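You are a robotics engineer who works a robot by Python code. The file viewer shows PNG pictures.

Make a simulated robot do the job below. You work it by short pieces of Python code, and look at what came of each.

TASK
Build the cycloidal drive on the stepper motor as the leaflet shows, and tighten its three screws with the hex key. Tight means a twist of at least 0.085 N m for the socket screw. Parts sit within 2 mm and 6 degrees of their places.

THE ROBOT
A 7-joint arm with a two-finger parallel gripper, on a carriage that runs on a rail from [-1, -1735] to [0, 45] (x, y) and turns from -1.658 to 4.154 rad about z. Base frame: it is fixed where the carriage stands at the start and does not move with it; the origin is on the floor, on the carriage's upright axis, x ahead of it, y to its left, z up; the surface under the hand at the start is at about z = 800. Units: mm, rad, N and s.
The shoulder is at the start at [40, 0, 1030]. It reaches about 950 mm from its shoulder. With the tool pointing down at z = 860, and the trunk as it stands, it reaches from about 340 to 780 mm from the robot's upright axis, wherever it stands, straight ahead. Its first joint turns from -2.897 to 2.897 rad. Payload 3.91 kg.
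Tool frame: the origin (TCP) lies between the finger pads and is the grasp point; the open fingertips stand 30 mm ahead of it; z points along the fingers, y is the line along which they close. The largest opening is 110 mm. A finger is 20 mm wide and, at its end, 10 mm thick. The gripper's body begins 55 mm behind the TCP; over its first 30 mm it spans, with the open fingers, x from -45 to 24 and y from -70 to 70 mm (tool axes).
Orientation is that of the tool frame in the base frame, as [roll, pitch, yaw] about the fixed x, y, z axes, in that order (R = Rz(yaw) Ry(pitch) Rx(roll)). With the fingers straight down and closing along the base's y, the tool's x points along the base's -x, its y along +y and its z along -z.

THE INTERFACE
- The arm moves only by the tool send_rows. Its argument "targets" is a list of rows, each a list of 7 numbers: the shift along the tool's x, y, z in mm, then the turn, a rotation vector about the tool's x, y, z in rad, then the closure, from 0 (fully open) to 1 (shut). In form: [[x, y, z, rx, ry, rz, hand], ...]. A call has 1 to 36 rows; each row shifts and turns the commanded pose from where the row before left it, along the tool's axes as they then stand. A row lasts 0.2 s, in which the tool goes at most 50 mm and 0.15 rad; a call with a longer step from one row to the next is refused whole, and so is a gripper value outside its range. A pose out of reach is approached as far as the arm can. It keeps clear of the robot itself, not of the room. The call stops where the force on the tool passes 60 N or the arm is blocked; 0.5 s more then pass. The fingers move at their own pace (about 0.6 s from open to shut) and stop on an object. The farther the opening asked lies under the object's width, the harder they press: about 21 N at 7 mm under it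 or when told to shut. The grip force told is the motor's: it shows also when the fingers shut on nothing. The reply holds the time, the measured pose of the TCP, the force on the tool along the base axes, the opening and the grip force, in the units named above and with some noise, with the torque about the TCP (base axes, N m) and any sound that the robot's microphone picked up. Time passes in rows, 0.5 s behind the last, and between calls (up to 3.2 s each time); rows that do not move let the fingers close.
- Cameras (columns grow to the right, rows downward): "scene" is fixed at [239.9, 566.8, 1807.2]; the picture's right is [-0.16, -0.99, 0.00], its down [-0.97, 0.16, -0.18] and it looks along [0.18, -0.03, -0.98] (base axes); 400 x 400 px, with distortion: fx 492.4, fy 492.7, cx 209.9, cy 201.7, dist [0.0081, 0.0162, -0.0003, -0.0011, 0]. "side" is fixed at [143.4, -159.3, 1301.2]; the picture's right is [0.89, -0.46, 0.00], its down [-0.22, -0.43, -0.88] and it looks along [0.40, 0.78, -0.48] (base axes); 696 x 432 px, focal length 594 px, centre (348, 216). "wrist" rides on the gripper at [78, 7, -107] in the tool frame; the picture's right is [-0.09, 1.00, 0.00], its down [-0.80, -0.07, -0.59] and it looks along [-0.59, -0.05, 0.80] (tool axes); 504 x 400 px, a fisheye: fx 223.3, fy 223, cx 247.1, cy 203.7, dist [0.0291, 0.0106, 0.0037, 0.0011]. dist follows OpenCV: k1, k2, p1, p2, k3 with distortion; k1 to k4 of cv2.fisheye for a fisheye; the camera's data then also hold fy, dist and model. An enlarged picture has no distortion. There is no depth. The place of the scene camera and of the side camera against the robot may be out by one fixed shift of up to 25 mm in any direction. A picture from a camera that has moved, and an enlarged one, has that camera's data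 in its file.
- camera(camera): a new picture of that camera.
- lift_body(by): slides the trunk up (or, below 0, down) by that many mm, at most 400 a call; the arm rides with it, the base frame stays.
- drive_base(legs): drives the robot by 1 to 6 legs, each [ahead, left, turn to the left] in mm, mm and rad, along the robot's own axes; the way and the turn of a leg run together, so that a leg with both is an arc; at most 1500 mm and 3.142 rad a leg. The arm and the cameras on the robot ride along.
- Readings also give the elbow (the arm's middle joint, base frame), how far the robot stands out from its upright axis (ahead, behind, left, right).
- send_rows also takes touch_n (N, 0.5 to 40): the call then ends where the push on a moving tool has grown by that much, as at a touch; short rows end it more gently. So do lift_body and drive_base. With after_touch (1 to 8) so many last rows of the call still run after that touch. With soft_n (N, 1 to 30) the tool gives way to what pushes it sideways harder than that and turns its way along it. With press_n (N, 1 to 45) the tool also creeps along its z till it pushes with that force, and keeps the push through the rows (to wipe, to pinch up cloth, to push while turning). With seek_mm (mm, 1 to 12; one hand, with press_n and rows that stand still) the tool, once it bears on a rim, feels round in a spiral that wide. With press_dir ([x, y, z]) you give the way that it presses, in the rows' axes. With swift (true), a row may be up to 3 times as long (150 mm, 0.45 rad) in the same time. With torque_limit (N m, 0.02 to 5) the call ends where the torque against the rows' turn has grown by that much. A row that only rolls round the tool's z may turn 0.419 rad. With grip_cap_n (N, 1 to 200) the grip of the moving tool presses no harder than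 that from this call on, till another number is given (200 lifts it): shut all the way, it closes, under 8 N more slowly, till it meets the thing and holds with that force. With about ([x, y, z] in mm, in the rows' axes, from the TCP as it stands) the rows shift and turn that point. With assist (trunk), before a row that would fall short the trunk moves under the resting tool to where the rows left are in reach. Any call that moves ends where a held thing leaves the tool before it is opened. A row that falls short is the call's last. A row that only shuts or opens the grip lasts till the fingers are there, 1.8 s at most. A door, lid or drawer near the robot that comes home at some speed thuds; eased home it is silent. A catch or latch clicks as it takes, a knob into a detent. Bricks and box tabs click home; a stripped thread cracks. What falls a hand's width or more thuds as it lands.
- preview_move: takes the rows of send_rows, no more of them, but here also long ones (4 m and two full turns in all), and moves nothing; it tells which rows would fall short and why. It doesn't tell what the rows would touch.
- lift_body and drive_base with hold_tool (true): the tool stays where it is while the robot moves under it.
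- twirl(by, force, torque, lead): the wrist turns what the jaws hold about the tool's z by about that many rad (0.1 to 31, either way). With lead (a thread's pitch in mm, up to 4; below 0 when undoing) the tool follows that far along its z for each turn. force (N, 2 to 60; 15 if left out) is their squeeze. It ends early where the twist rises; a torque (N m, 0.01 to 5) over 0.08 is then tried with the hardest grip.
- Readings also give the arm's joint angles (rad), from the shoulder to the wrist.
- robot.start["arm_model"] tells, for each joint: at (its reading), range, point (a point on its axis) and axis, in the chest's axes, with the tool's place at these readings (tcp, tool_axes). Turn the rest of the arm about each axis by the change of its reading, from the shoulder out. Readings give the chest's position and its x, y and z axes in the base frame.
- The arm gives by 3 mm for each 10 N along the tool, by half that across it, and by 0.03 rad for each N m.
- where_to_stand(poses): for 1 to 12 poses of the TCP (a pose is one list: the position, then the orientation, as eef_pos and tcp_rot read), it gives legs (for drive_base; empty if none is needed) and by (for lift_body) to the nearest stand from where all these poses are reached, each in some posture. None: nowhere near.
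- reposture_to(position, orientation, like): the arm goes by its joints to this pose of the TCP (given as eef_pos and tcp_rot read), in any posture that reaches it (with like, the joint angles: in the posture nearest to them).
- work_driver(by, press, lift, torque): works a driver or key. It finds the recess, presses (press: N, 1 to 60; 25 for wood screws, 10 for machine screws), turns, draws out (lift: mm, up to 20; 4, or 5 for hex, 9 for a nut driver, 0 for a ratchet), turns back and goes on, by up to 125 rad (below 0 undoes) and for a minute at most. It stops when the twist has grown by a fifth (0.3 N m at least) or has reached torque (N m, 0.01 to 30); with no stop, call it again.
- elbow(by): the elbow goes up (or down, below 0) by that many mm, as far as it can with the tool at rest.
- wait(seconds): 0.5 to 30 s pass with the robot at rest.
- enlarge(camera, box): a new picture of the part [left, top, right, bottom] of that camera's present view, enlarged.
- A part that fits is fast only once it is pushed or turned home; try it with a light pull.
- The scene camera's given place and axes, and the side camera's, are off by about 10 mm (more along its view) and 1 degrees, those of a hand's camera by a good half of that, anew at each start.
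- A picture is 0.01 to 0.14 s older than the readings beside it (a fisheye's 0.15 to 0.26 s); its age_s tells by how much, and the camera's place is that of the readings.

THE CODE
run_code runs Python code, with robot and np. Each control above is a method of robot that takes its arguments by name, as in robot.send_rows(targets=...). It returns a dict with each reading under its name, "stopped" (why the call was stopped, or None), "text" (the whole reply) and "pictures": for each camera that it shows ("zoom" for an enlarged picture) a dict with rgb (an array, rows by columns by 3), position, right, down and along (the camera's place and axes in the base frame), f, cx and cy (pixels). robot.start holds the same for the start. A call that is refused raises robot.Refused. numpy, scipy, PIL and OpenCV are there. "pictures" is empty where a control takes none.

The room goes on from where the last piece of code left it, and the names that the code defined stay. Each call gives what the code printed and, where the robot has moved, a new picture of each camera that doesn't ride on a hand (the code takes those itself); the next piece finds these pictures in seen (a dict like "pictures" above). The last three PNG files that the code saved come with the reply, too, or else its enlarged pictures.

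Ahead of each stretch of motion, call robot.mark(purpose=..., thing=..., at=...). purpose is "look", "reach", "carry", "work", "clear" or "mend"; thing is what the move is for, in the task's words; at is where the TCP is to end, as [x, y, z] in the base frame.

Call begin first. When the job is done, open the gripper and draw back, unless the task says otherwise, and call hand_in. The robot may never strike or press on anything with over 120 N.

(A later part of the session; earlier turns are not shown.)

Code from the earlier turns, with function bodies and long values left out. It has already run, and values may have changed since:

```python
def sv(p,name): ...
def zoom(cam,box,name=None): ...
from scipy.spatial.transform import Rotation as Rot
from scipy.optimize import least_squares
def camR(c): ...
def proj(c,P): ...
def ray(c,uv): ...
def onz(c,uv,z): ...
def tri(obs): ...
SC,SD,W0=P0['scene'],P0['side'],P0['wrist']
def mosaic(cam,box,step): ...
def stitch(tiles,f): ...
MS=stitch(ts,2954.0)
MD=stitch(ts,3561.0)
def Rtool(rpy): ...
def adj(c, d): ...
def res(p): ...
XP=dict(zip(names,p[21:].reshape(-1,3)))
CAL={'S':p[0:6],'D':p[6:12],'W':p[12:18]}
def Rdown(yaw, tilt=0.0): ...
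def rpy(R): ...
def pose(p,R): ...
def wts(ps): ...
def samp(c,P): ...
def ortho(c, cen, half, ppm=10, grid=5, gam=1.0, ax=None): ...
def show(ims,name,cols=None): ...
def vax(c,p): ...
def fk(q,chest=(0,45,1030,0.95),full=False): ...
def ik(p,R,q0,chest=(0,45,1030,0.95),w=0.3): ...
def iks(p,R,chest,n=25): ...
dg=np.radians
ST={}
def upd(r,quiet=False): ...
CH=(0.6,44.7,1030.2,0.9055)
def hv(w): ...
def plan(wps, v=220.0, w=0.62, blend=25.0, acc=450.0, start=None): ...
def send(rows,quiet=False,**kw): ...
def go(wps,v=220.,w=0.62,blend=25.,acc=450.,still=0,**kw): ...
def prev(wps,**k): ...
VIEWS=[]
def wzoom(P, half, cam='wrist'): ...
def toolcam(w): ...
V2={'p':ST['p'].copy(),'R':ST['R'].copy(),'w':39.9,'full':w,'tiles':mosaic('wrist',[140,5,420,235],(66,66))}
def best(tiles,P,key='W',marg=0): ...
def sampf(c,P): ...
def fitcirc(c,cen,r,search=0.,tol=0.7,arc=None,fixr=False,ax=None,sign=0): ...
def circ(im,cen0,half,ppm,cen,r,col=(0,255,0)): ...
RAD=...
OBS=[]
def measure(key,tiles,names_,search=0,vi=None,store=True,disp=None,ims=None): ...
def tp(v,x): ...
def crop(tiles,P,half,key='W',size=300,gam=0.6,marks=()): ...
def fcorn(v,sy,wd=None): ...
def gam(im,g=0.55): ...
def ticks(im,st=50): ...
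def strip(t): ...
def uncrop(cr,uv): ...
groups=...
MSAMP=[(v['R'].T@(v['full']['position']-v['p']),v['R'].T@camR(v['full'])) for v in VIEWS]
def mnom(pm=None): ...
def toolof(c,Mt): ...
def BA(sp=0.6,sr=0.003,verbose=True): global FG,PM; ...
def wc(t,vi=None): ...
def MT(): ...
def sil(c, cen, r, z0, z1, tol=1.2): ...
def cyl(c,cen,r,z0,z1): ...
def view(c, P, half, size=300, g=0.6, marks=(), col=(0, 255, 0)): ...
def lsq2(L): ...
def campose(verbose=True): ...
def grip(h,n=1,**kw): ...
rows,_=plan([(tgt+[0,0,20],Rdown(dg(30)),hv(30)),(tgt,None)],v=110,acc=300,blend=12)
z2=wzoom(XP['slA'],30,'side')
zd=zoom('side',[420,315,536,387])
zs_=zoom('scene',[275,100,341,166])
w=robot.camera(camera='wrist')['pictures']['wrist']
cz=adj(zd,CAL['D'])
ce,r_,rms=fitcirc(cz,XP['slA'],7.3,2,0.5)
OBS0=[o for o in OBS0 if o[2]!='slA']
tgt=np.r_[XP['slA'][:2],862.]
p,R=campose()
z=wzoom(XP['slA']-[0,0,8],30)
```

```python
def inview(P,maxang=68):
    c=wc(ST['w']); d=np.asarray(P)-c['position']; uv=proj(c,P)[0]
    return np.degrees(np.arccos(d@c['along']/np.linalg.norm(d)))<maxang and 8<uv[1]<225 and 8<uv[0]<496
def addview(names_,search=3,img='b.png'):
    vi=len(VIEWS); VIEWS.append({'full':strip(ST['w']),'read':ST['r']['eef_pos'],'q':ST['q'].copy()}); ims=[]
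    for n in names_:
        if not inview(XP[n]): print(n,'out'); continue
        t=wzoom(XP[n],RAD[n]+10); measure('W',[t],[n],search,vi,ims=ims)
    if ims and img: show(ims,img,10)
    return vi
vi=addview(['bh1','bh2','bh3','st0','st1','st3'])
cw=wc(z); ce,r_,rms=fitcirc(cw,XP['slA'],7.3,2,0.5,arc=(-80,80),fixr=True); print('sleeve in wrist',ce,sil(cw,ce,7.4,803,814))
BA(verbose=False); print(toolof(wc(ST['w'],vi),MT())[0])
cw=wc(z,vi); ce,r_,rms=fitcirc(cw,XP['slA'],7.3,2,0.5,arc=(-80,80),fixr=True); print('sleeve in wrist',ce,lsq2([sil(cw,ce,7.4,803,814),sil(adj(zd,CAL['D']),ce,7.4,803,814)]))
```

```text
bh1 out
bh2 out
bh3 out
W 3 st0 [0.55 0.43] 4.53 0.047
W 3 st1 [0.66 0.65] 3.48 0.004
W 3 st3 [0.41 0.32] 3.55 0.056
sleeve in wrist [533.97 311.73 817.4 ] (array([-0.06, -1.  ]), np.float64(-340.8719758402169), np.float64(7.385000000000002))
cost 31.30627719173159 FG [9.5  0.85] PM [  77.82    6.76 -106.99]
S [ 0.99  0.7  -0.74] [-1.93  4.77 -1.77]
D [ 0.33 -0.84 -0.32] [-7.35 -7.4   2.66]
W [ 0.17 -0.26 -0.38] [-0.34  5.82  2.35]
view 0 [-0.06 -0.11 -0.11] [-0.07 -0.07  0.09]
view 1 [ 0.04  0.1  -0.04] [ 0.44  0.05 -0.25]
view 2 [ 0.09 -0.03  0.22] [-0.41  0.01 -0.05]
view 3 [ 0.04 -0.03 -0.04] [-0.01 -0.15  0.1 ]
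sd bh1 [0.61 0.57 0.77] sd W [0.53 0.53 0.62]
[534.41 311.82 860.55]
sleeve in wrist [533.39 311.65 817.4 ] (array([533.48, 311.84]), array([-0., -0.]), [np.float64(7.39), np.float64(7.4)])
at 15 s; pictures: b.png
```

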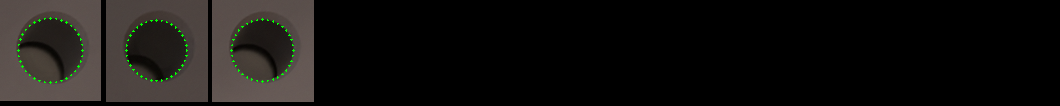

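```python
XP['slA'][:2]=[533.48,311.84]
ST['p'],ST['R']=toolof(wc(ST['w'],vi),MT())
tgt=np.r_[XP['slA'][:2],838.]
robot.mark(purpose='reach',thing='first brass sleeve',at=[float(a) for a in tgt])
rows,_=plan([(tgt,Rdown(dg(2)),hv(26))],v=100,acc=250)
send(rows+[[0,0,0,0,0,0,hv(20)],[0,0,0,0,0,0,1.0],[0,0,0,0,0,0,1.0]])
p,R=campose(); print(p-tgt,np.degrees(Rot.from_matrix(R@Rdown(dg(2)).T).as_rotvec()))
z=wzoom(p+R@[0,0,30],22); sv(z,'a.png')
```

```text
t 17.1 p [533.3 311.7 840.3] rpy [3.137, -0.001, -3.102] F [0.2, -0.8, 0.8] M [-0.06, 0.0, 0.03] w 13.9 g 21.2 q [ 0.48  0.75  0.01  1.64 -0.    0.75  0.4 ] stop None
    ['mean force: [-0.2, -0.18, 0.12]', "joints allow a turn about the tool's z of: [3.316, -4.189]"]
cam-pose [532.84 311.02 840.7 ] minus reading [-0.46 -0.68  0.4 ] [ 0.05 -0.08 -0.14]
[-0.64 -0.82  2.7 ] [ 0.31 -0.01  0.13]
at 17 s; pictures: scene, side, a.png
```

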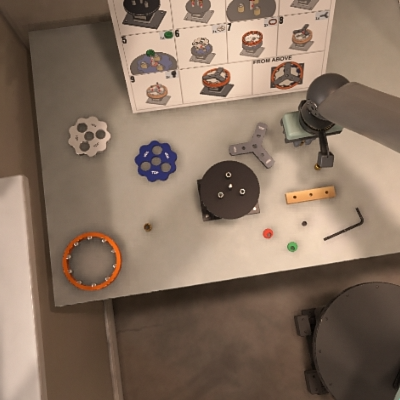

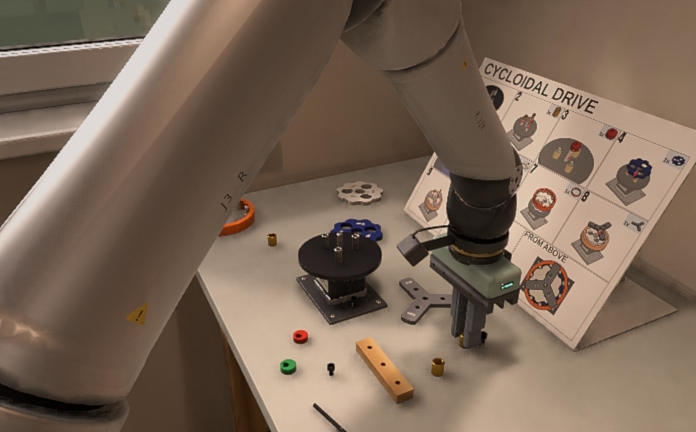

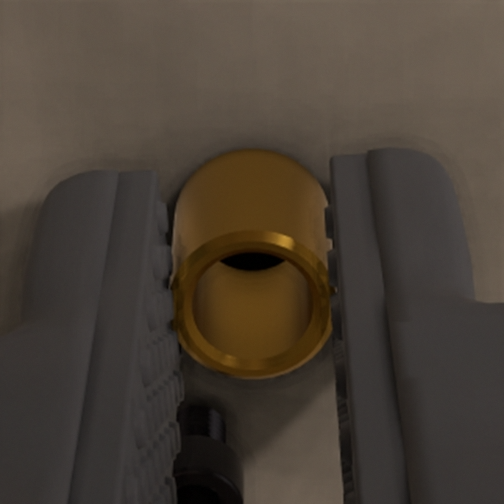

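```python
HIST=[]; CMD={'p':p.copy(),'R':R.copy()}
def send(rows,quiet=False,**kw):
    for i in range(0,len(rows),36):
        part=rows[i:i+36]; r=robot.send_rows(targets=part,**kw); ST['h']=part[-1][6]; upd(r,quiet)
        ab=np.array(kw.get('about',[0,0,0]),float); tr=[]
        for a in part:
            R2=CMD['R']@Rot.from_rotvec(a[3:6]).as_matrix(); CMD['p']=CMD['p']+CMD['R']@(np.array(a[:3])+ab)-R2@ab; CMD['R']=R2; tr.append((CMD['p'].copy(),R2.copy()))
        HIST.append({'tr':tr,'kw':kw,'stopped':r['stopped'],'q':ST['q'].copy()})
        if r['stopped']: break
    ST['p'],ST['R']=campose(False); HIST[-1]['act']=(ST['p'].copy(),ST['R'].copy())
    if not quiet: print('   pose',ST['p'],'act-cmd',ST['p']-CMD['p'],np.degrees(Rot.from_matrix(ST['R']@CMD['R'].T).as_rotvec()))
    return r
def intool(t): return {**t,**MT()}
def ct2w(x): return ST['p']+ST['R']@np.array(x,float)
ST['p'],ST['R']=p,R
cw=wc(z); ce,r_,rms=fitcirc(cw,np.r_[XP['slA'][:2],817.0],7.35,1.5,0.4,arc=(-60,60),fixr=True); ce2,_,_=fitcirc(cw,np.r_[ce[:2],800.5],7.35,0,0.6,arc=(125,235),fixr=True); print(ce,ce2)
HOLD=R.T@(np.r_[(ce[:2]+ce2[:2])/2,800.]-p); print('sleeve bottom in tool',HOLD)
R1=Rdown(dg(2)); tgt=XP['postB']+[0,0,12]-R1@HOLD
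robot.mark(purpose='carry',thing='first brass sleeve',at=[float(a) for a in tgt-[0,0,32]])
go([(p+[-4,8,70],R1),(tgt+[18,-45,22],None),(tgt+[0,0,14],None),(tgt,None)],v=200,blend=25,still=2)
z=wzoom(XP['postB']+[-12,0,-5],42); sv(z,'a.png'); zd=wzoom(XP['postB']+[-10,0,0],36,'side'); sv(zd,'b.png')
```

```text
[533.93 311.04 817.  ] [533.71 311.42 800.5 ]
sleeve bottom in tool [-0.97 -0.04 40.7 ]
t 19.6 p [464.1 486.4 942.7] rpy [-3.139, -0.002, -3.104] F [-0.4, 0.4, -0.2] M [-0.01, -0.01, 0.01] w 13.9 g 20.8 q [ 0.16  0.69  0.02  1.41 -0.01  1.04  0.72] stop None
    ['mean force: [-0.01, 0.13, -0.52]', "joints allow a turn about the tool's z of: [2.793, -4.363]"]
   pose [463.41 486.51 942.41] act-cmd [-0.03  1.82 -0.27] [-0.27  0.16  0.11]
   err [-0.03  1.82 -0.27] [-0.27  0.16  0.11]
at 20 s; pictures: scene, side, a.png, b.png
```

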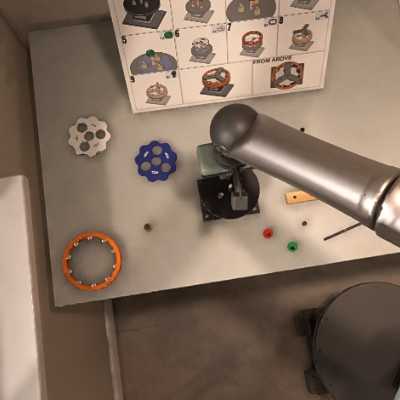

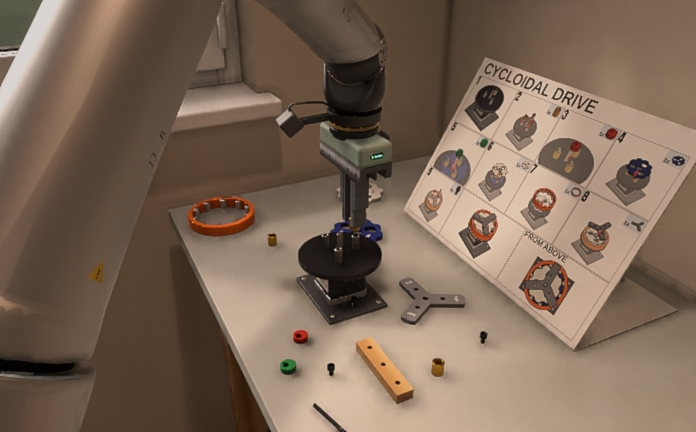

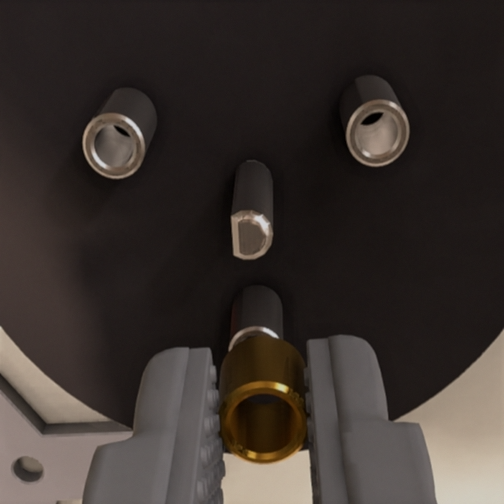

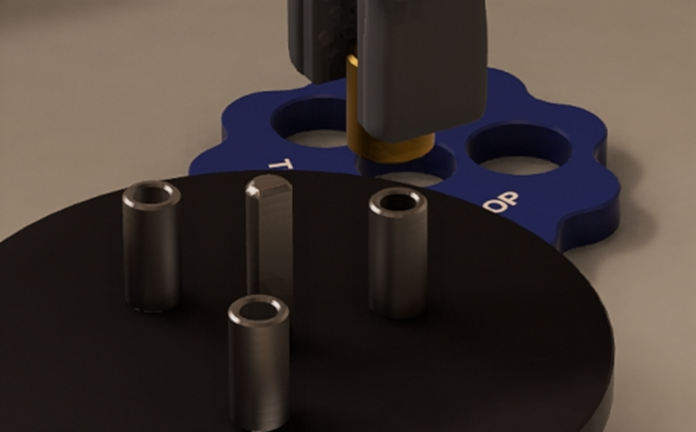

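```python
MC=(XP['postA']+XP['postB']+XP['postC'])/3; XP['shaft']=np.r_[MC[:2],898.7]
cS=adj(MS,CAL['S']); cD=adj(MD,CAL['D']); ims=[]; T4={}
for n in ('postA','postC','shaft','postB'):
    T4[n]=wzoom(XP[n]-[0,0,6],16)
for c_ in ('S','D','W'):
  for n in ('postA','postC','shaft','postB'):
    c={'S':cS,'D':cD}.get(c_) or wc(T4[n])
    ims.append(circ(ortho(c,XP[n],7,20,0,0.7),XP[n],7,20,XP[n],5.0 if n!='shaft' else 4))
show(ims,'a.png',4)
for n in ('postA','postC','postB','shaft'):
    r0=5 if n!='shaft' else 4
    print(n,XP[n],[ (round(l[1]-l[0]@XP[n][:2],2),round(l[2],2)) for l in (sil(adj(zd,CAL['D']),XP[n],r0,876,886,.8),sil(wc(T4[n]),XP[n],r0,874,884,.8))])
```

```text
postA [427.64 463.46 889.97] [(np.float64(0.27), np.float64(5.04)), (np.float64(-0.84), np.float64(4.98))]
postC [427.61 505.7  889.96] [(np.float64(-0.33), np.float64(4.56)), (np.float64(-0.12), np.float64(4.92))]
postB [464.42 484.69 889.97] [(np.float64(0.03), np.float64(5.01)), (np.float64(-0.39), np.float64(4.98))]
shaft [439.89 484.62 898.7 ] [(np.float64(0.16), np.float64(3.94)), (np.float64(-0.52), np.float64(3.91))]
at 20 s; pictures: a.png
```

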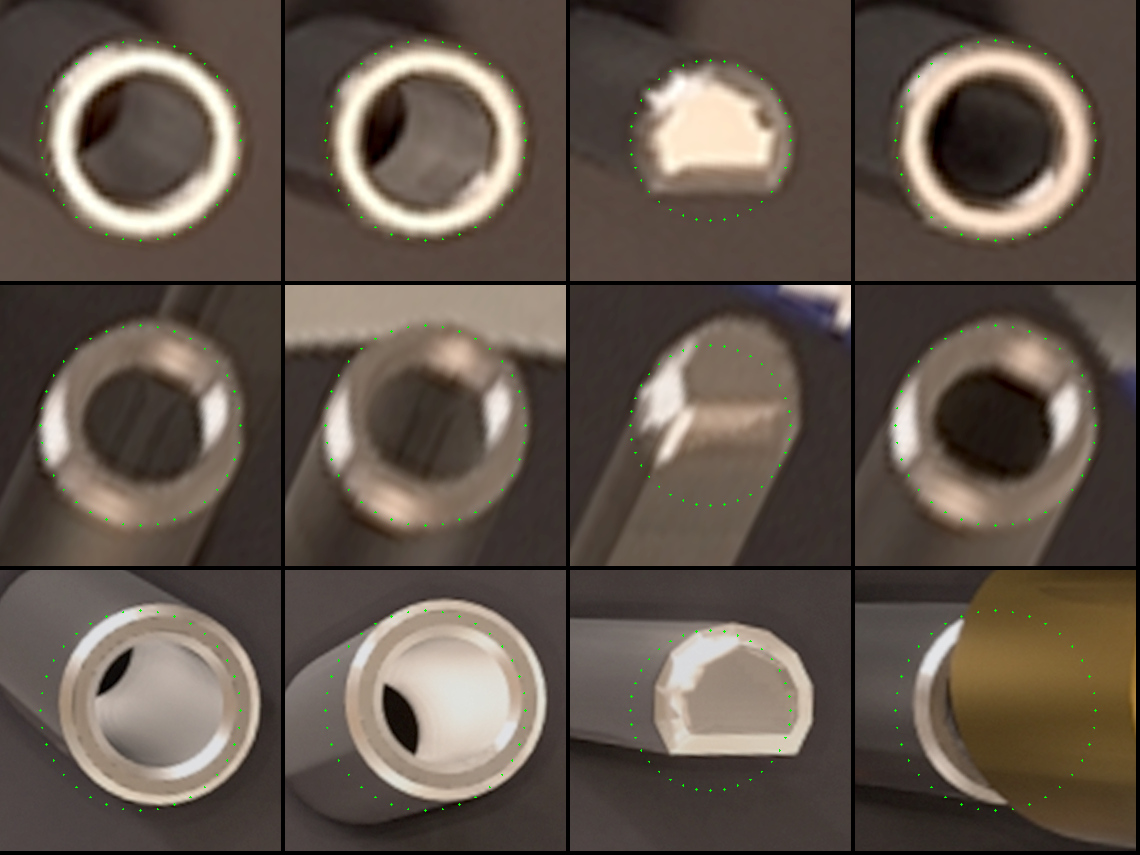

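```python
def measpost(n,t,vi,arc=None,search=2,ims=None,sg=0.08):
    c=wc(t); cen,r,rms=fitcirc(c,XP[n]-[0,0,.5],4.97,search,0.4,arc=arc,fixr=arc is not None,sign=-1); print(n,(cen-XP[n])[:2],round(r,2),round(rms,3))
    OBS.append(['W',strip(t),n,proj(c,cen+[0,0,.5])[0],vi,sg])
    if ims is not None: ims.append(circ(ortho(c,cen,7,10,0,0.7),cen,7,10,cen,r))
vi=addview(['st1','st0'],img=None); ims=[]
measpost('postA',T4['postA'],vi,ims=ims); measpost('postC',T4['postC'],vi,ims=ims)
c=wc(T4['postB']); cen,r,rms=fitcirc(c,XP['postB']+[1,.4,-.5],4.97,0,0.4,arc=(130,255),fixr=True,sign=1); print(cen-XP['postB']); OBS.append(['W',strip(T4['postB']),'postB',proj(c,cen+[0,0,.5])[0],vi,0.15]); ims.append(circ(ortho(c,cen,7,10,0,0.7),cen,7,10,cen,r))
for o in OBS0:
    if o[2].startswith('post') and len(o)==5: o.append(0.15 if o[0]!='W' else 0.3)
show(ims,'a.png')
BA(verbose=False)
pt,Rt=toolof(wc(ST['w'],vi),MT()); print('tool',pt,'sleeve bottom',pt+Rt@HOLD,'post',XP['postB'],XP['postA'],XP['postC'])
cz=adj(zd,CAL['D']); sb=pt+Rt@HOLD; l=sil(cz,sb,7.4,sb[2]+0.7,sb[2]+2.0); print('side check',l[1]-l[0]@sb[:2],l[2])
show([view(cz,sb-[0,0,5],20,400,0.7,[cyl(cz,sb,7.4,sb[2]+.4,sb[2]+17),cyl(cz,XP['postB'],5,870,889.5)])],'b.png')
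```

```text
W 4 st1 [-3.12 -0.1 ] 3.53 0.141
W 4 st0 [ 0.53 -0.01] 4.5 0.053
postA [1.06 0.24] 5.04 0.002
postC [1.11 0.57] 5.04 0.003
[ 1.91  0.43 -0.5 ]
cost 63.976250750985436 FG [9.53 0.84] PM [  77.91    6.75 -107.  ]
S [ 0.87  0.76 -0.63] [-3.48  2.08 -2.81]
D [ 0.35 -0.77 -0.24] [-8.09 -7.59  2.45]
W [ 0.06 -0.25 -0.35] [-0.3   5.53  2.4 ]
view 0 [ 0.03 -0.15 -0.04] [ 0.08  0.28 -0.04]
view 1 [0.1  0.07 0.02] [ 0.53  0.05 -0.3 ]
view 2 [ 0.1  -0.07  0.27] [-0.41  0.26 -0.12]
view 3 [ 0.01 -0.04 -0.03] [ 0.02 -0.03  0.17]
view 4 [-0.16  0.07 -0.09] [-0.32 -1.08  0.18]
sd bh1 [0.58 0.51 0.73] sd W [0.49 0.48 0.61]
tool [463.02 486.37 941.82] sleeve bottom [463.99 486.16 901.11] post [465.18 485.03 890.12] [428.27 463.73 890.1 ] [428.26 506.03 890.06]
side check 0.36000000000001364 7.340000000000002
at 20 s; pictures: a.png, b.png
```

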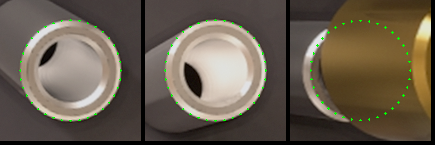

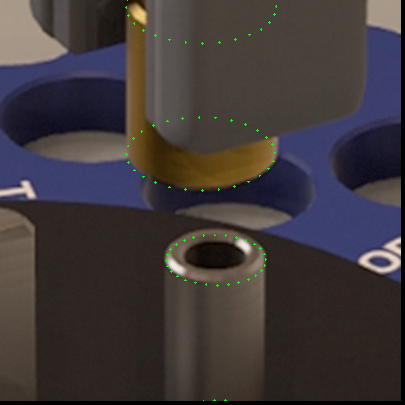

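```python
OBS=[o for o in OBS if not(o[4]==4 and o[2] in('st1','postB'))]
BA(verbose=False)
pt,Rt=toolof(wc(ST['w'],vi),MT()); sb=pt+Rt@HOLD; print('tool',pt,'sleeve bottom',sb,'post',XP['postB'],XP['postA'],XP['postC'])
cz=adj(zd,CAL['D']); l=sil(cz,sb,7.4,sb[2]+0.7,sb[2]+2.0); print('side check',l[1]-l[0]@sb[:2],l[2])
def pnp(ob,sp=0.6,sr=0.003):
    # ob: list of (tile,3D point,pixel,sigma) -> true tool pose
    def f(n):
        r=[n[:3]/sr,n[3:]/sp]
        for t,P,uv,sg in ob:
            c=adj(wc(t),n); d=ray(c,uv)[0]; Y=P-c['position']; r.append((Y-d*(Y@d))/sg)
        return np.concatenate(r)
    n=least_squares(f,np.zeros(6),x_scale=[.002]*3+[1]*3).x; ST['n']=n; print('   pnp',np.degrees(n[:3]),n[3:],'res',np.abs(f(n)[6:]).max().round(2))
    ST['p'],ST['R']=toolof(adj(wc(ST['w']),n),MT()); HIST[-1]['true']=(ST['p'].copy(),ST['R'].copy()); return ST['p'],ST['R']
def locposts(ns,ims=None):
    ob=[]
    for n in ns:
        t=wzoom(XP[n],12); c=wc(t); cen,r,rms=fitcirc(c,XP[n]-[0,0,.5],5.0,2.2,0.4,sign=-1); print('  ',n,(cen-XP[n])[:2],round(r,2),round(rms,3))
        if ims is not None: ims.append(circ(ortho(c,cen,7,10,0,0.7),cen,7,10,cen,r))
        if rms<0.05 and abs(r-5.03)<0.12: ob.append((t,XP[n]-[0,0,.5],proj(c,cen)[0],0.08))
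    return pnp(ob)
ST['p'],ST['R']=pt,Rt; HIST[-1]['true']=(pt,Rt)
tgt=XP['postB']+[0,0,2.5]-Rt@HOLD
go([(tgt,None)],v=40,acc=100,still=2)
locposts(['postA','postC']); print('sleeve bottom - post',ct2w(HOLD)-XP['postB'])
zd=wzoom(XP['postB'],25,'side'); cz=adj(zd,CAL['D']); sb=ct2w(HOLD); show([view(cz,sb-[0,0,0],18,400,0.7,[cyl(cz,sb,7.4,sb[2]+.4,sb[2]+17),cyl(cz,XP['postB'],5,870,889.5)])],'b.png')
```

```text
cost 34.86117236280825 FG [9.53 0.85] PM [  77.91    6.75 -107.  ]
S [ 0.9   0.72 -0.65] [-2.74  2.76 -2.78]
D [ 0.36 -0.78 -0.26] [-8.   -7.39  2.51]
W [ 0.12 -0.26 -0.36] [-0.28  5.69  2.34]
view 0 [-0.02 -0.13 -0.05] [0.01 0.19 0.02]
view 1 [0.06 0.09 0.01] [ 0.51  0.07 -0.29]
view 2 [ 0.08 -0.05  0.26] [-0.4   0.18 -0.02]
view 3 [ 0.01 -0.04 -0.02] [-0.   -0.04  0.14]
view 4 [-0.04  0.03 -0.09] [-0.2  -0.67  0.04]
sd bh1 [0.57 0.51 0.71] sd W [0.49 0.47 0.6 ]
tool [463.05 486.39 942.02] sleeve bottom [463.93 486.17 901.31] post [464.94 484.95 890.06] [428.21 463.68 890.06] [428.21 506.06 890.01]
side check 0.3300000000000125 7.340000000000002
t 20.7 p [464.3 485.2 933. ] rpy [-3.137, -0.002, -3.104] F [-0.2, 0.3, 0.0] M [0.01, 0.03, -0.01] w 13.9 g 21.0 q [ 0.17  0.7   0.01  1.42 -0.01  1.02  0.72] stop None
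    ['mean force: [0.02, -0.26, -0.19]', "joints allow a turn about the tool's z of: [2.793, -4.363]"]
   pose [463.82 484.43 933.54] act-cmd [-0.65  0.91 -0.39] [-0.27  0.21  0.19]
   err [-0.24 -0.74  0.27] 
   postA [-0.29 -0.34] 5.03 0.001
   postC [-0.27 -0.14] 5.04 0.003
   pnp [-0.04  0.04  0.  ] [ 0.15 -0.06  0.54] res 0.44
sleeve bottom - post [ 0.08 -0.47  2.34]
at 21 s; pictures: scene, side, b.png
```

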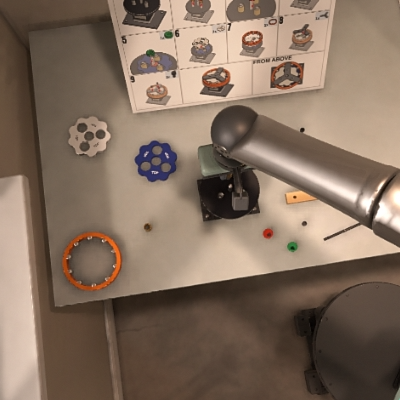

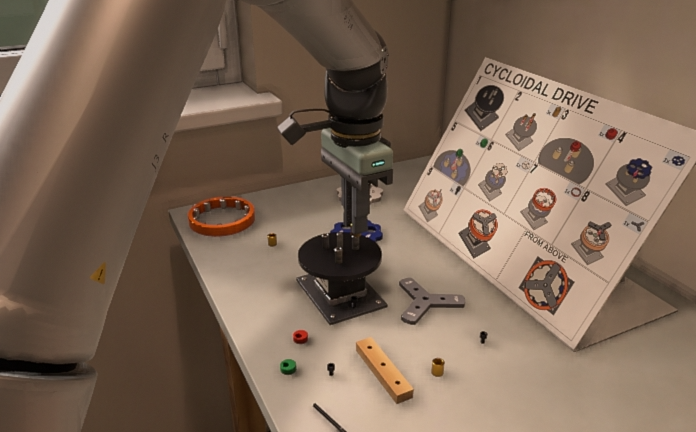

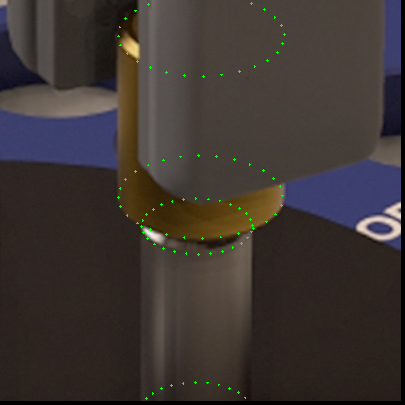

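```python
def down(dxy,dz,touch=4,step=4,**kw):
    # straight down by dz in the base frame, with a sideways correction in the first row
    n=int(np.ceil(dz/step)); R=ST['R']; rows=[[float(a) for a in np.r_[R.T@np.r_[(dxy if i==0 else (0,0)),-dz/n],0,0,0,ST['h']]] for i in range(n)]
    return send(rows,touch_n=touch,**kw)
down((0,0.3),23.5,touch=4)
print(ST['r']['text'][:200]); print('bottom',ct2w(HOLD))
zd=wzoom(XP['postB']-[0,0,10],28,'side'); sv(zd,'b.png')
```

```text
t 22.4 p [465.  485.  910.5] rpy [-3.139, -0.002, -3.104] F [0.1, 0.3, 3.0] M [0.0, 0.01, 0.02] w 13.9 g 21.0 q [ 0.16  0.73  0.01  1.44 -0.01  0.97  0.72] stop None
    ["joints allow a turn about the tool's z of: [2.793, -4.363]"]
   pose [465.18 484.75 910.12] act-cmd [ 0.63  0.84 -0.31] [-0.19  0.07  0.17]
time: 22.4
eef_pos: [465.0, 485.0, 910.5]
tcp_rot: [-3.139, -0.002, -3.104]
ft_force: [0.1, 0.3, 3.0]
moment: [0.0, 0.01, 0.02]
width: 13.9
grasp_force: 21.0
joint angles: [0.164, 0.733, 0.012, 1.436,
bottom [466.1  484.61 869.41]
at 22 s; pictures: scene, side, b.png
```

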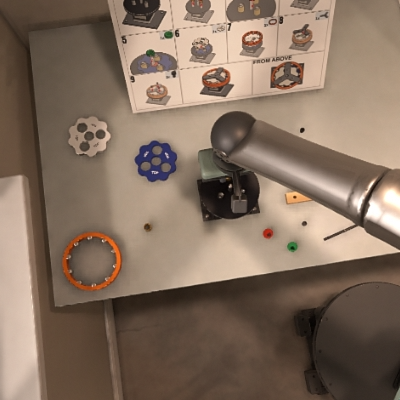

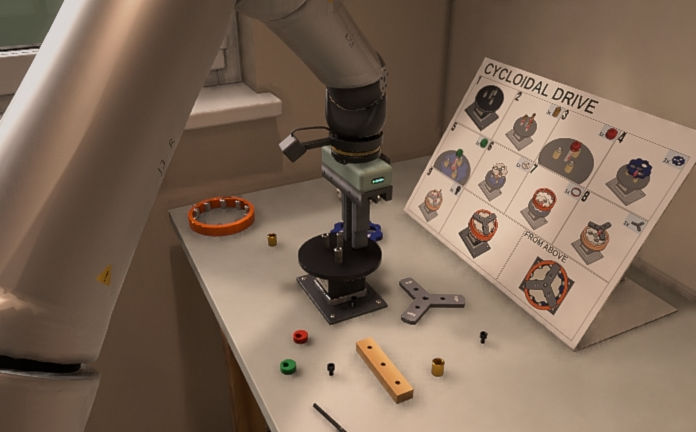

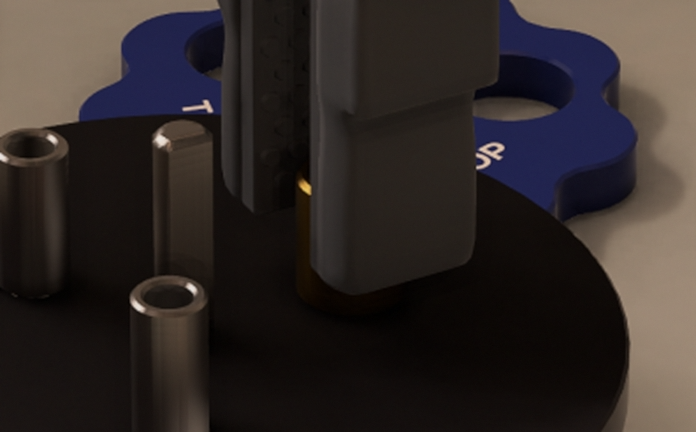

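```python
ZP=869.9
def Z(h): return [0,0,0,0,0,0,h]
robot.mark(purpose='clear',thing='first brass sleeve',at=[float(a) for a in ST['p']+[0,0,30]])
R1=Rdown(dg(40)); tgt=np.r_[XP['slB'][:2],837.5]; p=ST['p'].copy()
rows,poses=plan([(p+[0,0,42],None,hv(28)),(p+[4,-80,42],Rdown(dg(20))),(tgt+[0,0,55],R1),(tgt,None)],v=210,blend=30,acc=400)
send([Z(hv(28))]*2+rows[:2],quiet=True) if False else None
robot.mark(purpose='reach',thing='second brass sleeve',at=[float(a) for a in tgt])
print(np.array([a[0] for a in poses]))
send([Z(hv(28))]*2+rows+[Z(hv(20)),Z(1.0),Z(1.0)])
z=wzoom(ct2w([0,0,30]),22); sv(z,'a.png')
```

```text
[[465.18 484.75 917.54]
 [465.21 484.03 938.88]
 [466.1  466.25 952.02]
 [467.64 435.61 952.12]
 [469.18 404.27 950.01]
 [470.77 368.81 933.99]
 [472.37 332.7  915.79]
 [473.93 297.59 896.96]
 [474.41 286.59 867.17]
 [474.42 286.52 844.93]
 [474.42 286.52 837.5 ]]
t 26.7 p [472.7 288.  836.9] rpy [3.14, 0.0, -2.445] F [-1.0, -0.4, -0.5] M [0.01, -0.01, -0.01] w 14.0 g 21.0 q [ 0.55  0.64  0.1   1.89 -0.1   0.62 -0.17] stop None
    ['mean force: [-0.16, 0.1, -0.17]', "joints allow a turn about the tool's z of: [4.189, -3.665]"]
   pose [471.32 287.38 836.91] act-cmd [-1.97  1.48 -0.27] [-0.15  0.18  0.16]
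at 27 s; pictures: scene, side, a.png
```

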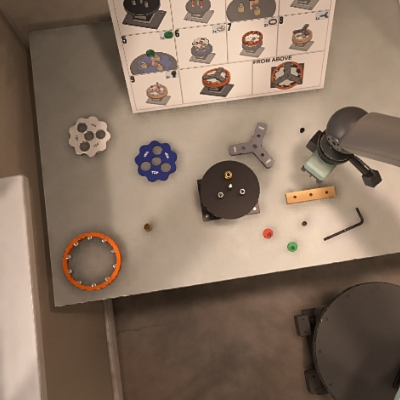

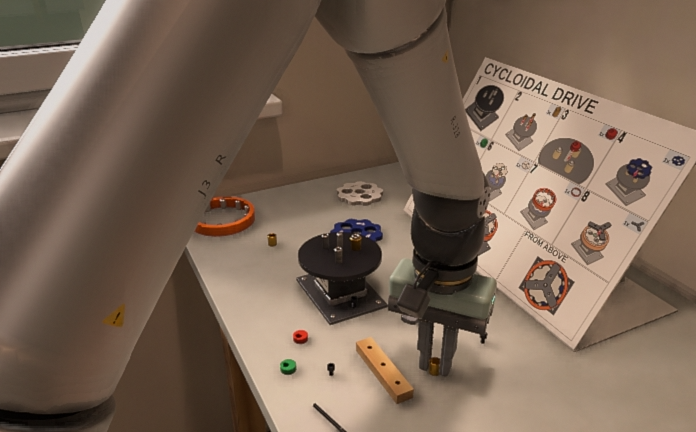

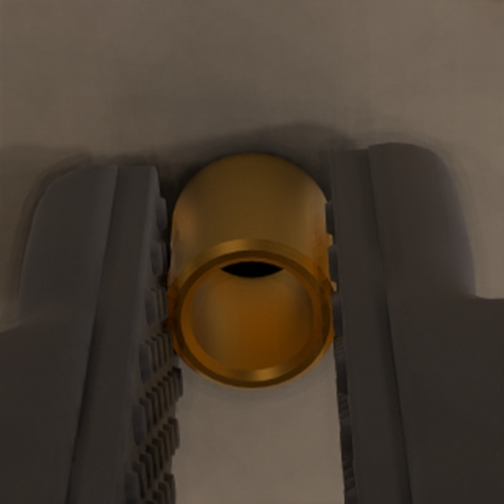

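```python
def holdsleeve(z):
    p,R=ST['p'],ST['R']; cw=wc(z); hd=np.degrees(np.arctan2(-R[1,0],-R[0,0])); c0=np.r_[(p+R@[0,0,25])[:2],817.0]
    ce,r_,rms=fitcirc(cw,c0,7.35,3.5,0.4,arc=(hd-65,hd+65),fixr=True,sign=1); ce2,_,rms2=fitcirc(cw,np.r_[ce[:2],800.5],7.35,0,0.7,arc=(hd+130,hd+230),fixr=True)
    H=R.T@(np.r_[(ce[:2]+ce2[:2])/2,800.]-p); print(ce,ce2,rms,rms2,'bottom in tool',H)
    show([view(cw,ce-[0,0,8],14,300,0.7,[cyl(cw,(ce+ce2)/2,7.35,800.5,817)])],'c.png'); return H
HOLD=holdsleeve(z); p=ST['p'].copy()
tgt=XP['postA']+[0,0,24]-R1@HOLD
robot.mark(purpose='carry',thing='second brass sleeve',at=[float(a) for a in tgt-[0,0,44]])
go([(p+[-3,10,70],R1),(tgt+[12,-45,12],None),(tgt+[0,0,10],None),(tgt,None)],v=200,blend=25,still=2)
z=wzoom(XP['postA']+[5,10,-5],42); sv(z,'a.png')
ims=[]; locposts(['postA','postC'],ims); show(ims,'b.png'); print('sleeve bottom - post',ct2w(HOLD)-XP['postA'])
```

```text
[471.4  287.42 817.  ] [471.17 287.56 800.5 ] 0.05096410846269142 0.0017640053247599454 bottom in tool [-0.09  0.04 36.91]
t 29.0 p [429.6 462.3 950.1] rpy [3.14, -0.002, -2.445] F [-0.2, -0.3, -0.1] M [0.0, 0.0, 0.01] w 14.0 g 20.9 q [ 0.27  0.59  0.17  1.59 -0.12  0.98  0.15] stop None
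    ['mean force: [0.43, -0.06, 0.0]', "joints allow a turn about the tool's z of: [3.665, -3.84]"]
   pose [429.49 462.12 949.2 ] act-cmd [-0.79  0.17 -2.35] [-0.21  0.23  0.1 ]
   err [ 1.32 -1.48 -1.76] [-0.07  0.05 -0.06]
   postA [-0.25  0.37] 5.02 0.004
   postC [-0.22  0.46] 5.04 0.005
   pnp [ 0.01 -0.07 -0.03] [-0.21 -0.02  0.17] res 0.16
sleeve bottom - post [ 1.57 -1.83 22.07]
at 29 s; pictures: scene, side, c.png, a.png, b.png
```

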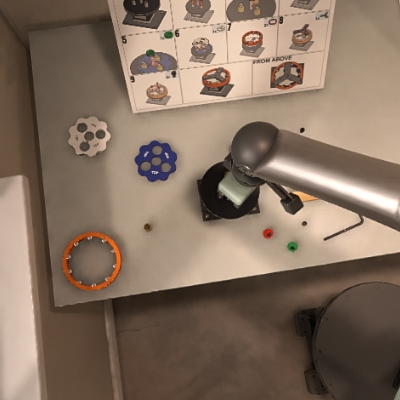

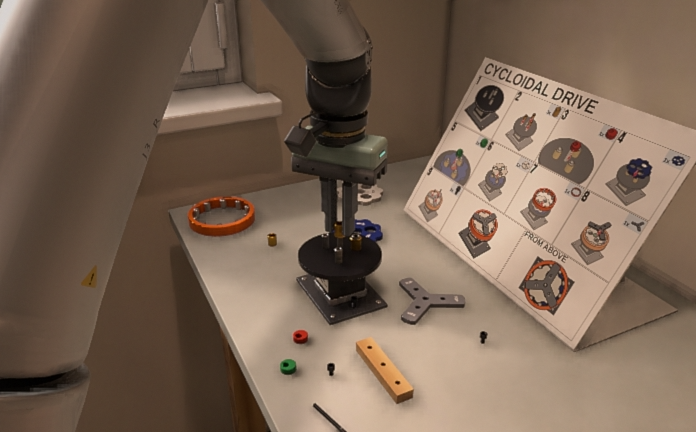

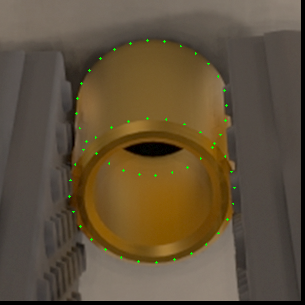

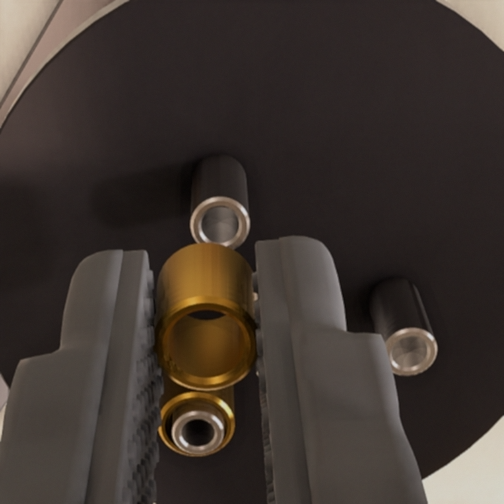

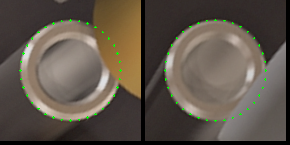

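```python
tgt=XP['postA']+[0,0,3]-ST['R']@HOLD
go([(tgt,None)],v=70,acc=200,still=1)
locposts(['postC']); e=ct2w(HOLD)-XP['postA']; print('sleeve bottom - post',e)
zd=wzoom(XP['postA'],25,'side'); cz=adj(zd,CAL['D']); sb=ct2w(HOLD); l=sil(cz,sb,7.4,sb[2]+1,sb[2]+5); print('side',l[1]-l[0]@XP['postA'][:2],l[0]@e[:2],l[2])
if np.linalg.norm(e[:2])<1.5:
    down(-e[:2]*0.7,sb[2]-ZP+0.7,touch=4); print('bottom',ct2w(HOLD))
zd=wzoom(XP['postA']-[0,0,10],28,'side'); sv(zd,'b.png')
```

```text
t 30.1 p [429.5 464.8 930.2] rpy [3.14, -0.002, -2.445] F [-0.2, -0.8, 0.6] M [0.0, 0.03, -0.03] w 14.0 g 21.0 q [ 0.26  0.62  0.17  1.6  -0.12  0.94  0.16] stop None
    ["joints allow a turn about the tool's z of: [3.665, -3.84]"]
   pose [430.8  464.64 929.53] act-cmd [ 2.03  0.77 -2.96] [-0.06  0.32  0.12]
   err [ 2.63  0.96 -0.44] 
   postC [ 0.83 -0.15] 4.97 0.004
   pnp [ 0.07  0.09 -0.01] [ 0.35 -0.27 -0.09] res 0.09
sleeve bottom - post [1.83 1.34 2.39]
side 0.7369498923361277 1.0819498923361062 7.205000000000002
at 30 s; pictures: scene, side, b.png
```

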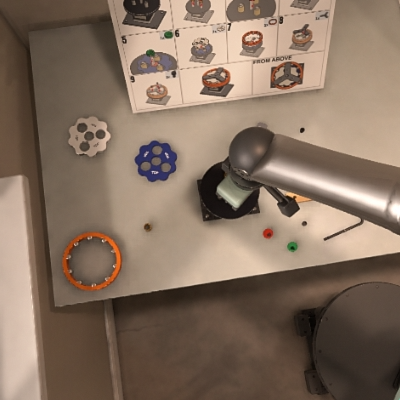

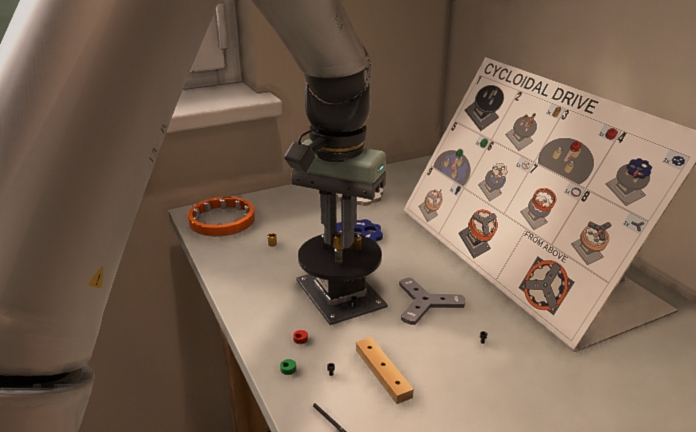

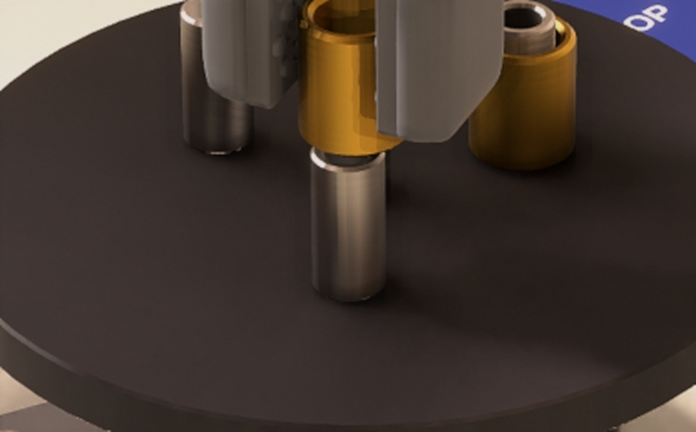

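```python
def ik6(p,R,q0):
    fr=[0,1,3,4,5,6]
    def f(x):
        q=q0.copy(); q[fr]=x; a,b=fk(q,CH); return np.r_[a-p,200*Rot.from_matrix(b@R.T).as_rotvec()]
    q=q0.copy(); q[fr]=least_squares(f,q0[fr]).x; return q
def study(H):
    for h in H:
        act=h.get('true',h['act']); qa_=ik6(*act,h['q']); qs=[ik6(*t,h['q']) for t in h['tr'][-8:]]
        mv=[np.round(1000*(qs[i+1]-qs[i]))[[0,1,3,4,5,6]].astype(int).tolist() for i in range(len(qs)-1)]; mv=[m for m in mv if any(m)][-3:]
        print('dq',np.round(1000*(qa_-qs[-1]),1)[[0,1,3,4,5,6]],'read-act',np.round(1000*(h['q']-qa_),1)[[0,1,3,4,5,6]],'true' in h,mv)
study(HIST)
```

```text
dq [-3.4  5.7 -8.4 -2.7  7.9  1.1] read-act [ 0.   0.9 -2.   2.6 -2.9 -1.8] True [[-55, 30, -44, 0, 14, 55], [-22, 24, -13, 0, -11, 23], [-2, 8, 3, 0, -12, 2]]
dq [-2.1  4.9 -6.6 -1.1  6.6 -1. ] read-act [ 1.4  1.4 -2.7 -0.3 -0.3 -0.3] True [[1, 6, 4, 0, -10, -1], [1, 2, 2, 0, -4, -1]]
dq [-0.9  4.5 -7.5 -1.9  6.1 -1.1] read-act [-0.1 -0.8 -0.7  1.6 -0.3  0. ] False [[0, 5, 3, 0, -8, 0], [0, 5, 3, 0, -8, 0], [0, 5, 3, 0, -8, 0]]
dq [-4.8 -0.   1.2 -1.2  2.9  3. ] read-act [-0.7  1.2 -3.4 -0.   1.9  1. ] False [[21, 46, 28, -13, -73, -42], [0, 43, 5, -12, -47, 9], [0, 15, 1, -4, -15, 4]]
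dq [-1.1  5.  -0.8 -2.   1.9  0.6] read-act [ 1.5  2.2 -0.9  4.   0.  -4.2] True [[-66, 29, -69, -3, 40, 62], [-37, 30, -35, -5, 5, 36], [-5, 11, -1, -3, -9, 7]]
dq [ 1.4 10.8 -9.3  4.3  3.9 -8. ] read-act [ 0.5 -0.9  2.2 -3.5 -0.4  4.3] True [[-2, 10, 6, -3, -15, 4], [-2, 10, 6, -3, -15, 4], [-1, 3, 2, -1, -5, 1]]
at 30 s; pictures: none, as the robot has not moved
```

```python
def nudge(d,rot=None,still=1,n=1,**kw):
    R=ST['R']; rv=np.zeros(3) if rot is None else R.T@np.array(rot,float)
    return send([[float(a) for a in np.r_[R.T@np.array(d,float)/n,rv/n,ST['h']]]]*n+[Z(ST['h'])]*still,**kw)
nudge([-1.7,-1.4,-1.0])
locposts(['postC']); e=ct2w(HOLD)-XP['postA']; print('sleeve bottom - post',e)
zd=wzoom(XP['postA'],25,'side'); cz=adj(zd,CAL['D']); sb=ct2w(HOLD); l=sil(cz,sb,7.4,sb[2]+1,sb[2]+5); print('side',l[1]-l[0]@XP['postA'][:2],l[0]@e[:2],l[2])
if np.linalg.norm(e[:2])<1.3:
    down(-e[:2]*0.5,sb[2]-ZP+0.7,touch=4); print('bottom',ct2w(HOLD))
zd=wzoom(XP['postA']-[0,0,10],28,'side'); sv(zd,'b.png')
```

```text
t 30.6 p [427.9 465.1 929.4] rpy [3.14, 0.0, -2.445] F [-0.1, 0.3, -1.8] M [0.0, 0.0, 0.01] w 14.0 g 20.5 q [ 0.26  0.62  0.17  1.61 -0.12  0.93  0.16] stop None
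    ["joints allow a turn about the tool's z of: [3.665, -3.84]"]
   pose [426.98 464.63 929.97] act-cmd [-0.1   2.15 -1.51] [-0.11  0.24  0.21]
   postC [-1.24  1.93] 5.05 0.011
   pnp [ 0.01 -0.31 -0.02] [-1.19 -0.06  0.24] res 0.21
sleeve bottom - post [ 0.02 -0.61  2.77]
side -0.36432750202314423 0.2806724979768962 6.785000000000001
t 31.6 p [427.2 465.1 927.1] rpy [3.141, 0.002, -2.445] F [1.4, -0.8, 0.9] M [0.01, -0.1, -0.01] w 14.0 g 20.5 q [ 0.26  0.62  0.17  1.61 -0.12  0.92  0.16] stop stopped in row 3: the force on the tool changed by as much as was asked; the commanded pose now lies on the row's line, as far along as the tool got
    ["joints allow a turn about the tool's z of: [3.665, -3.84]", "stopped in row 3: the force on the tool changed by as much as was asked; the commanded pose now lies on the row's line, as far along as the tool got"]
   pose [426.52 464.16 926.38] act-cmd [-0.58  1.24 18.54] [-0.12  0.13  0.16]
bottom [426.6  464.27 889.48]
at 32 s; pictures: scene, side, b.png
```

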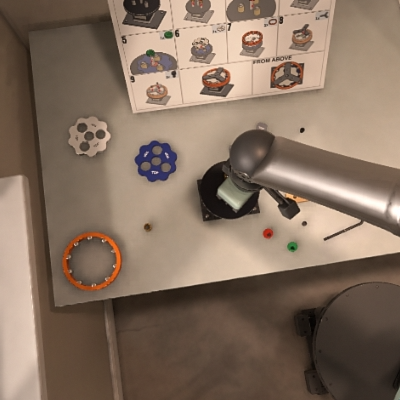

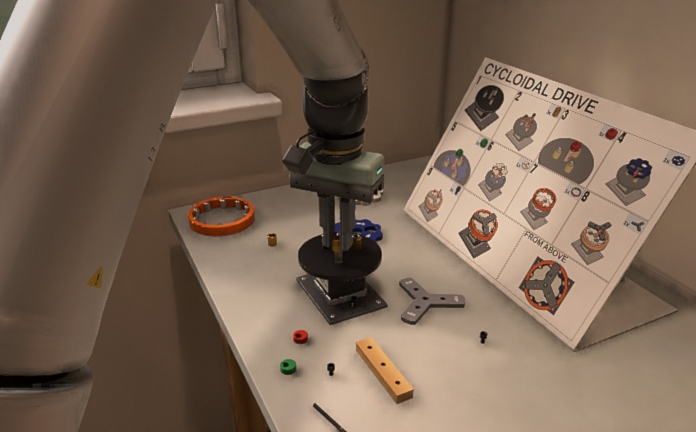

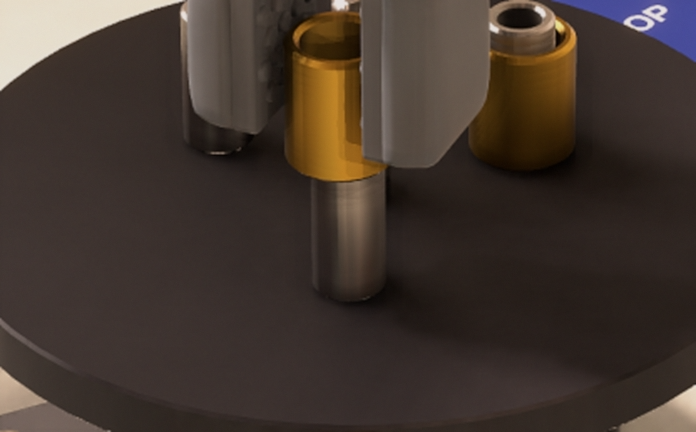

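```python
CMD['p']=ST['p']-np.array([-0.3,1.3,-1.0])
R=ST['R']; rows=[[float(a) for a in np.r_[R.T@[1.05,-0.55,0.2],0,0,0,ST['h']]],Z(ST['h'])]+[[float(a) for a in np.r_[R.T@[0,0,-20.6/6],0,0,0,ST['h']]]]*6
send(rows,touch_n=6); print('bottom',ct2w(HOLD))
zd=wzoom(XP['postA']-[0,0,10],28,'side'); sv(zd,'b.png')
```

```text
t 33.6 p [427.7 463.5 906. ] rpy [3.138, 0.001, -2.444] F [2.0, 2.9, 0.6] M [0.06, -0.01, 0.01] w 14.0 g 20.8 q [ 0.26  0.64  0.16  1.62 -0.12  0.88  0.16] stop None
    ["joints allow a turn about the tool's z of: [3.665, -3.84]"]
   pose [427.68 462.53 908.49] act-cmd [-0.24  0.18  1.5 ] [0.02 0.14 0.07]
bottom [427.75 462.72 871.58]
at 34 s; pictures: scene, side, b.png
```

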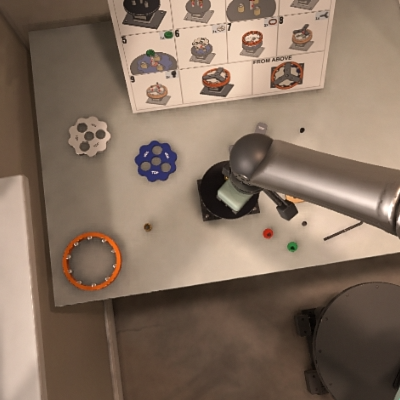

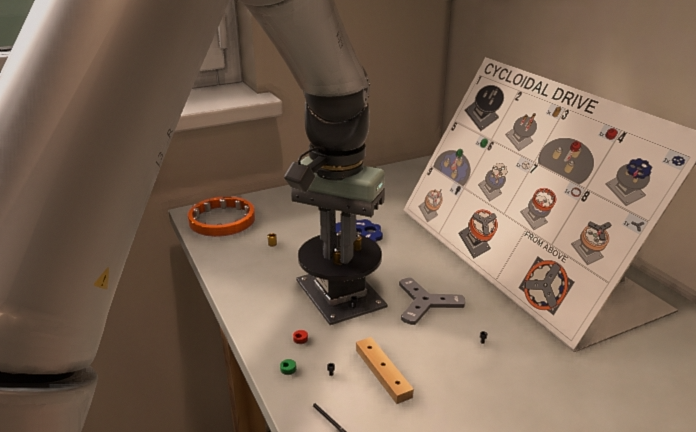

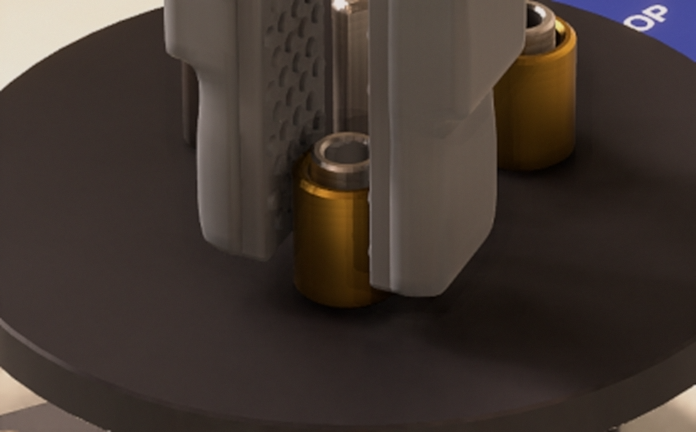

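```python
def fuse():
    r=ST['r']; ST['p']=(ST['p']+np.array(r['eef_pos']))/2; ST['R']=Rot.from_matrix([ST['R'],Rtool(r['tcp_rot'])]).mean().as_matrix()
def recheck(n,half=14):
    return adj(wzoom(XP[n],half+6,'scene'),CAL['S']),adj(wzoom(XP[n]-[0,0,6],half+8,'side'),CAL['D'])
c1,c2=recheck('slC'); ce,r_,rms=fitcirc(c1,XP['slC']-[0,0,.4],7.35,1.5,0.4); l=sil(c2,ce,7.4,803,814); print(XP['slC'],ce,r_,rms,l[1]-l[0]@ce[:2],l[2])
fuse(); p=ST['p'].copy()
robot.mark(purpose='clear',thing='second brass sleeve',at=[float(a) for a in p+[0,0,40]])
R1=Rdown(dg(85)); tgt=np.r_[ce[:2],837.5]
rows,poses=plan([(p+[0,0,48],None,hv(27)),(p+[-16,105,46],Rdown(dg(65))),(tgt+[0,0,55],R1),(tgt,None)],v=210,blend=25,acc=400)
print(np.array([a[0] for a in poses]))
send([Z(hv(27))]*2,quiet=True) if False else None
robot.mark(purpose='reach',thing='third brass sleeve',at=[float(a) for a in tgt])
send([Z(hv(27))]*2+rows+[Z(hv(20)),Z(1.0),Z(1.0)]); 
z=wzoom(ct2w([0,0,30]),22); HOLD=holdsleeve(z)
```

```text
[399.89 658.64 817.56] [399.94 658.54 817.16] 7.398263047892744 0.0024462985210332265 -0.044999999999987494 7.385000000000002
[[427.69 463.01 914.49]
 [427.68 463.09 936.11]
 [425.86 475.04 954.82]
 [421.56 503.24 954.48]
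 [417.24 531.56 953.94]
 [412.93 559.93 953.09]
 [408.86 589.84 938.59]
 [404.88 620.45 918.06]
 [401.   650.39 897.1 ]
 [399.94 658.53 866.47]
 [399.94 658.54 844.75]
 [399.94 658.54 837.5 ]]
t 37.7 p [400.8 659.4 838.8] rpy [-3.137, -0.005, -1.658] F [0.0, 0.0, 0.2] M [0.0, 0.02, -0.02] w 14.1 g 20.6 q [ 0.03  1.11  0.29  0.94 -0.3   1.13 -0.34] stop None
    ['mean force: [0.16, -0.19, 0.1]', "joints allow a turn about the tool's z of: [3.665, -2.967]"]
   pose [400.17 657.85 838.1 ] act-cmd [-0.6  -0.04  1.07] [-0.31 -0.04 -0.04]
[400.1  658.26 817.  ] [400.15 658.24 800.5 ] 0.041838785921480603 0.001526566852837839 bottom in tool [-0.61  0.26 38.1 ]
at 38 s; pictures: scene, side, c.png
```

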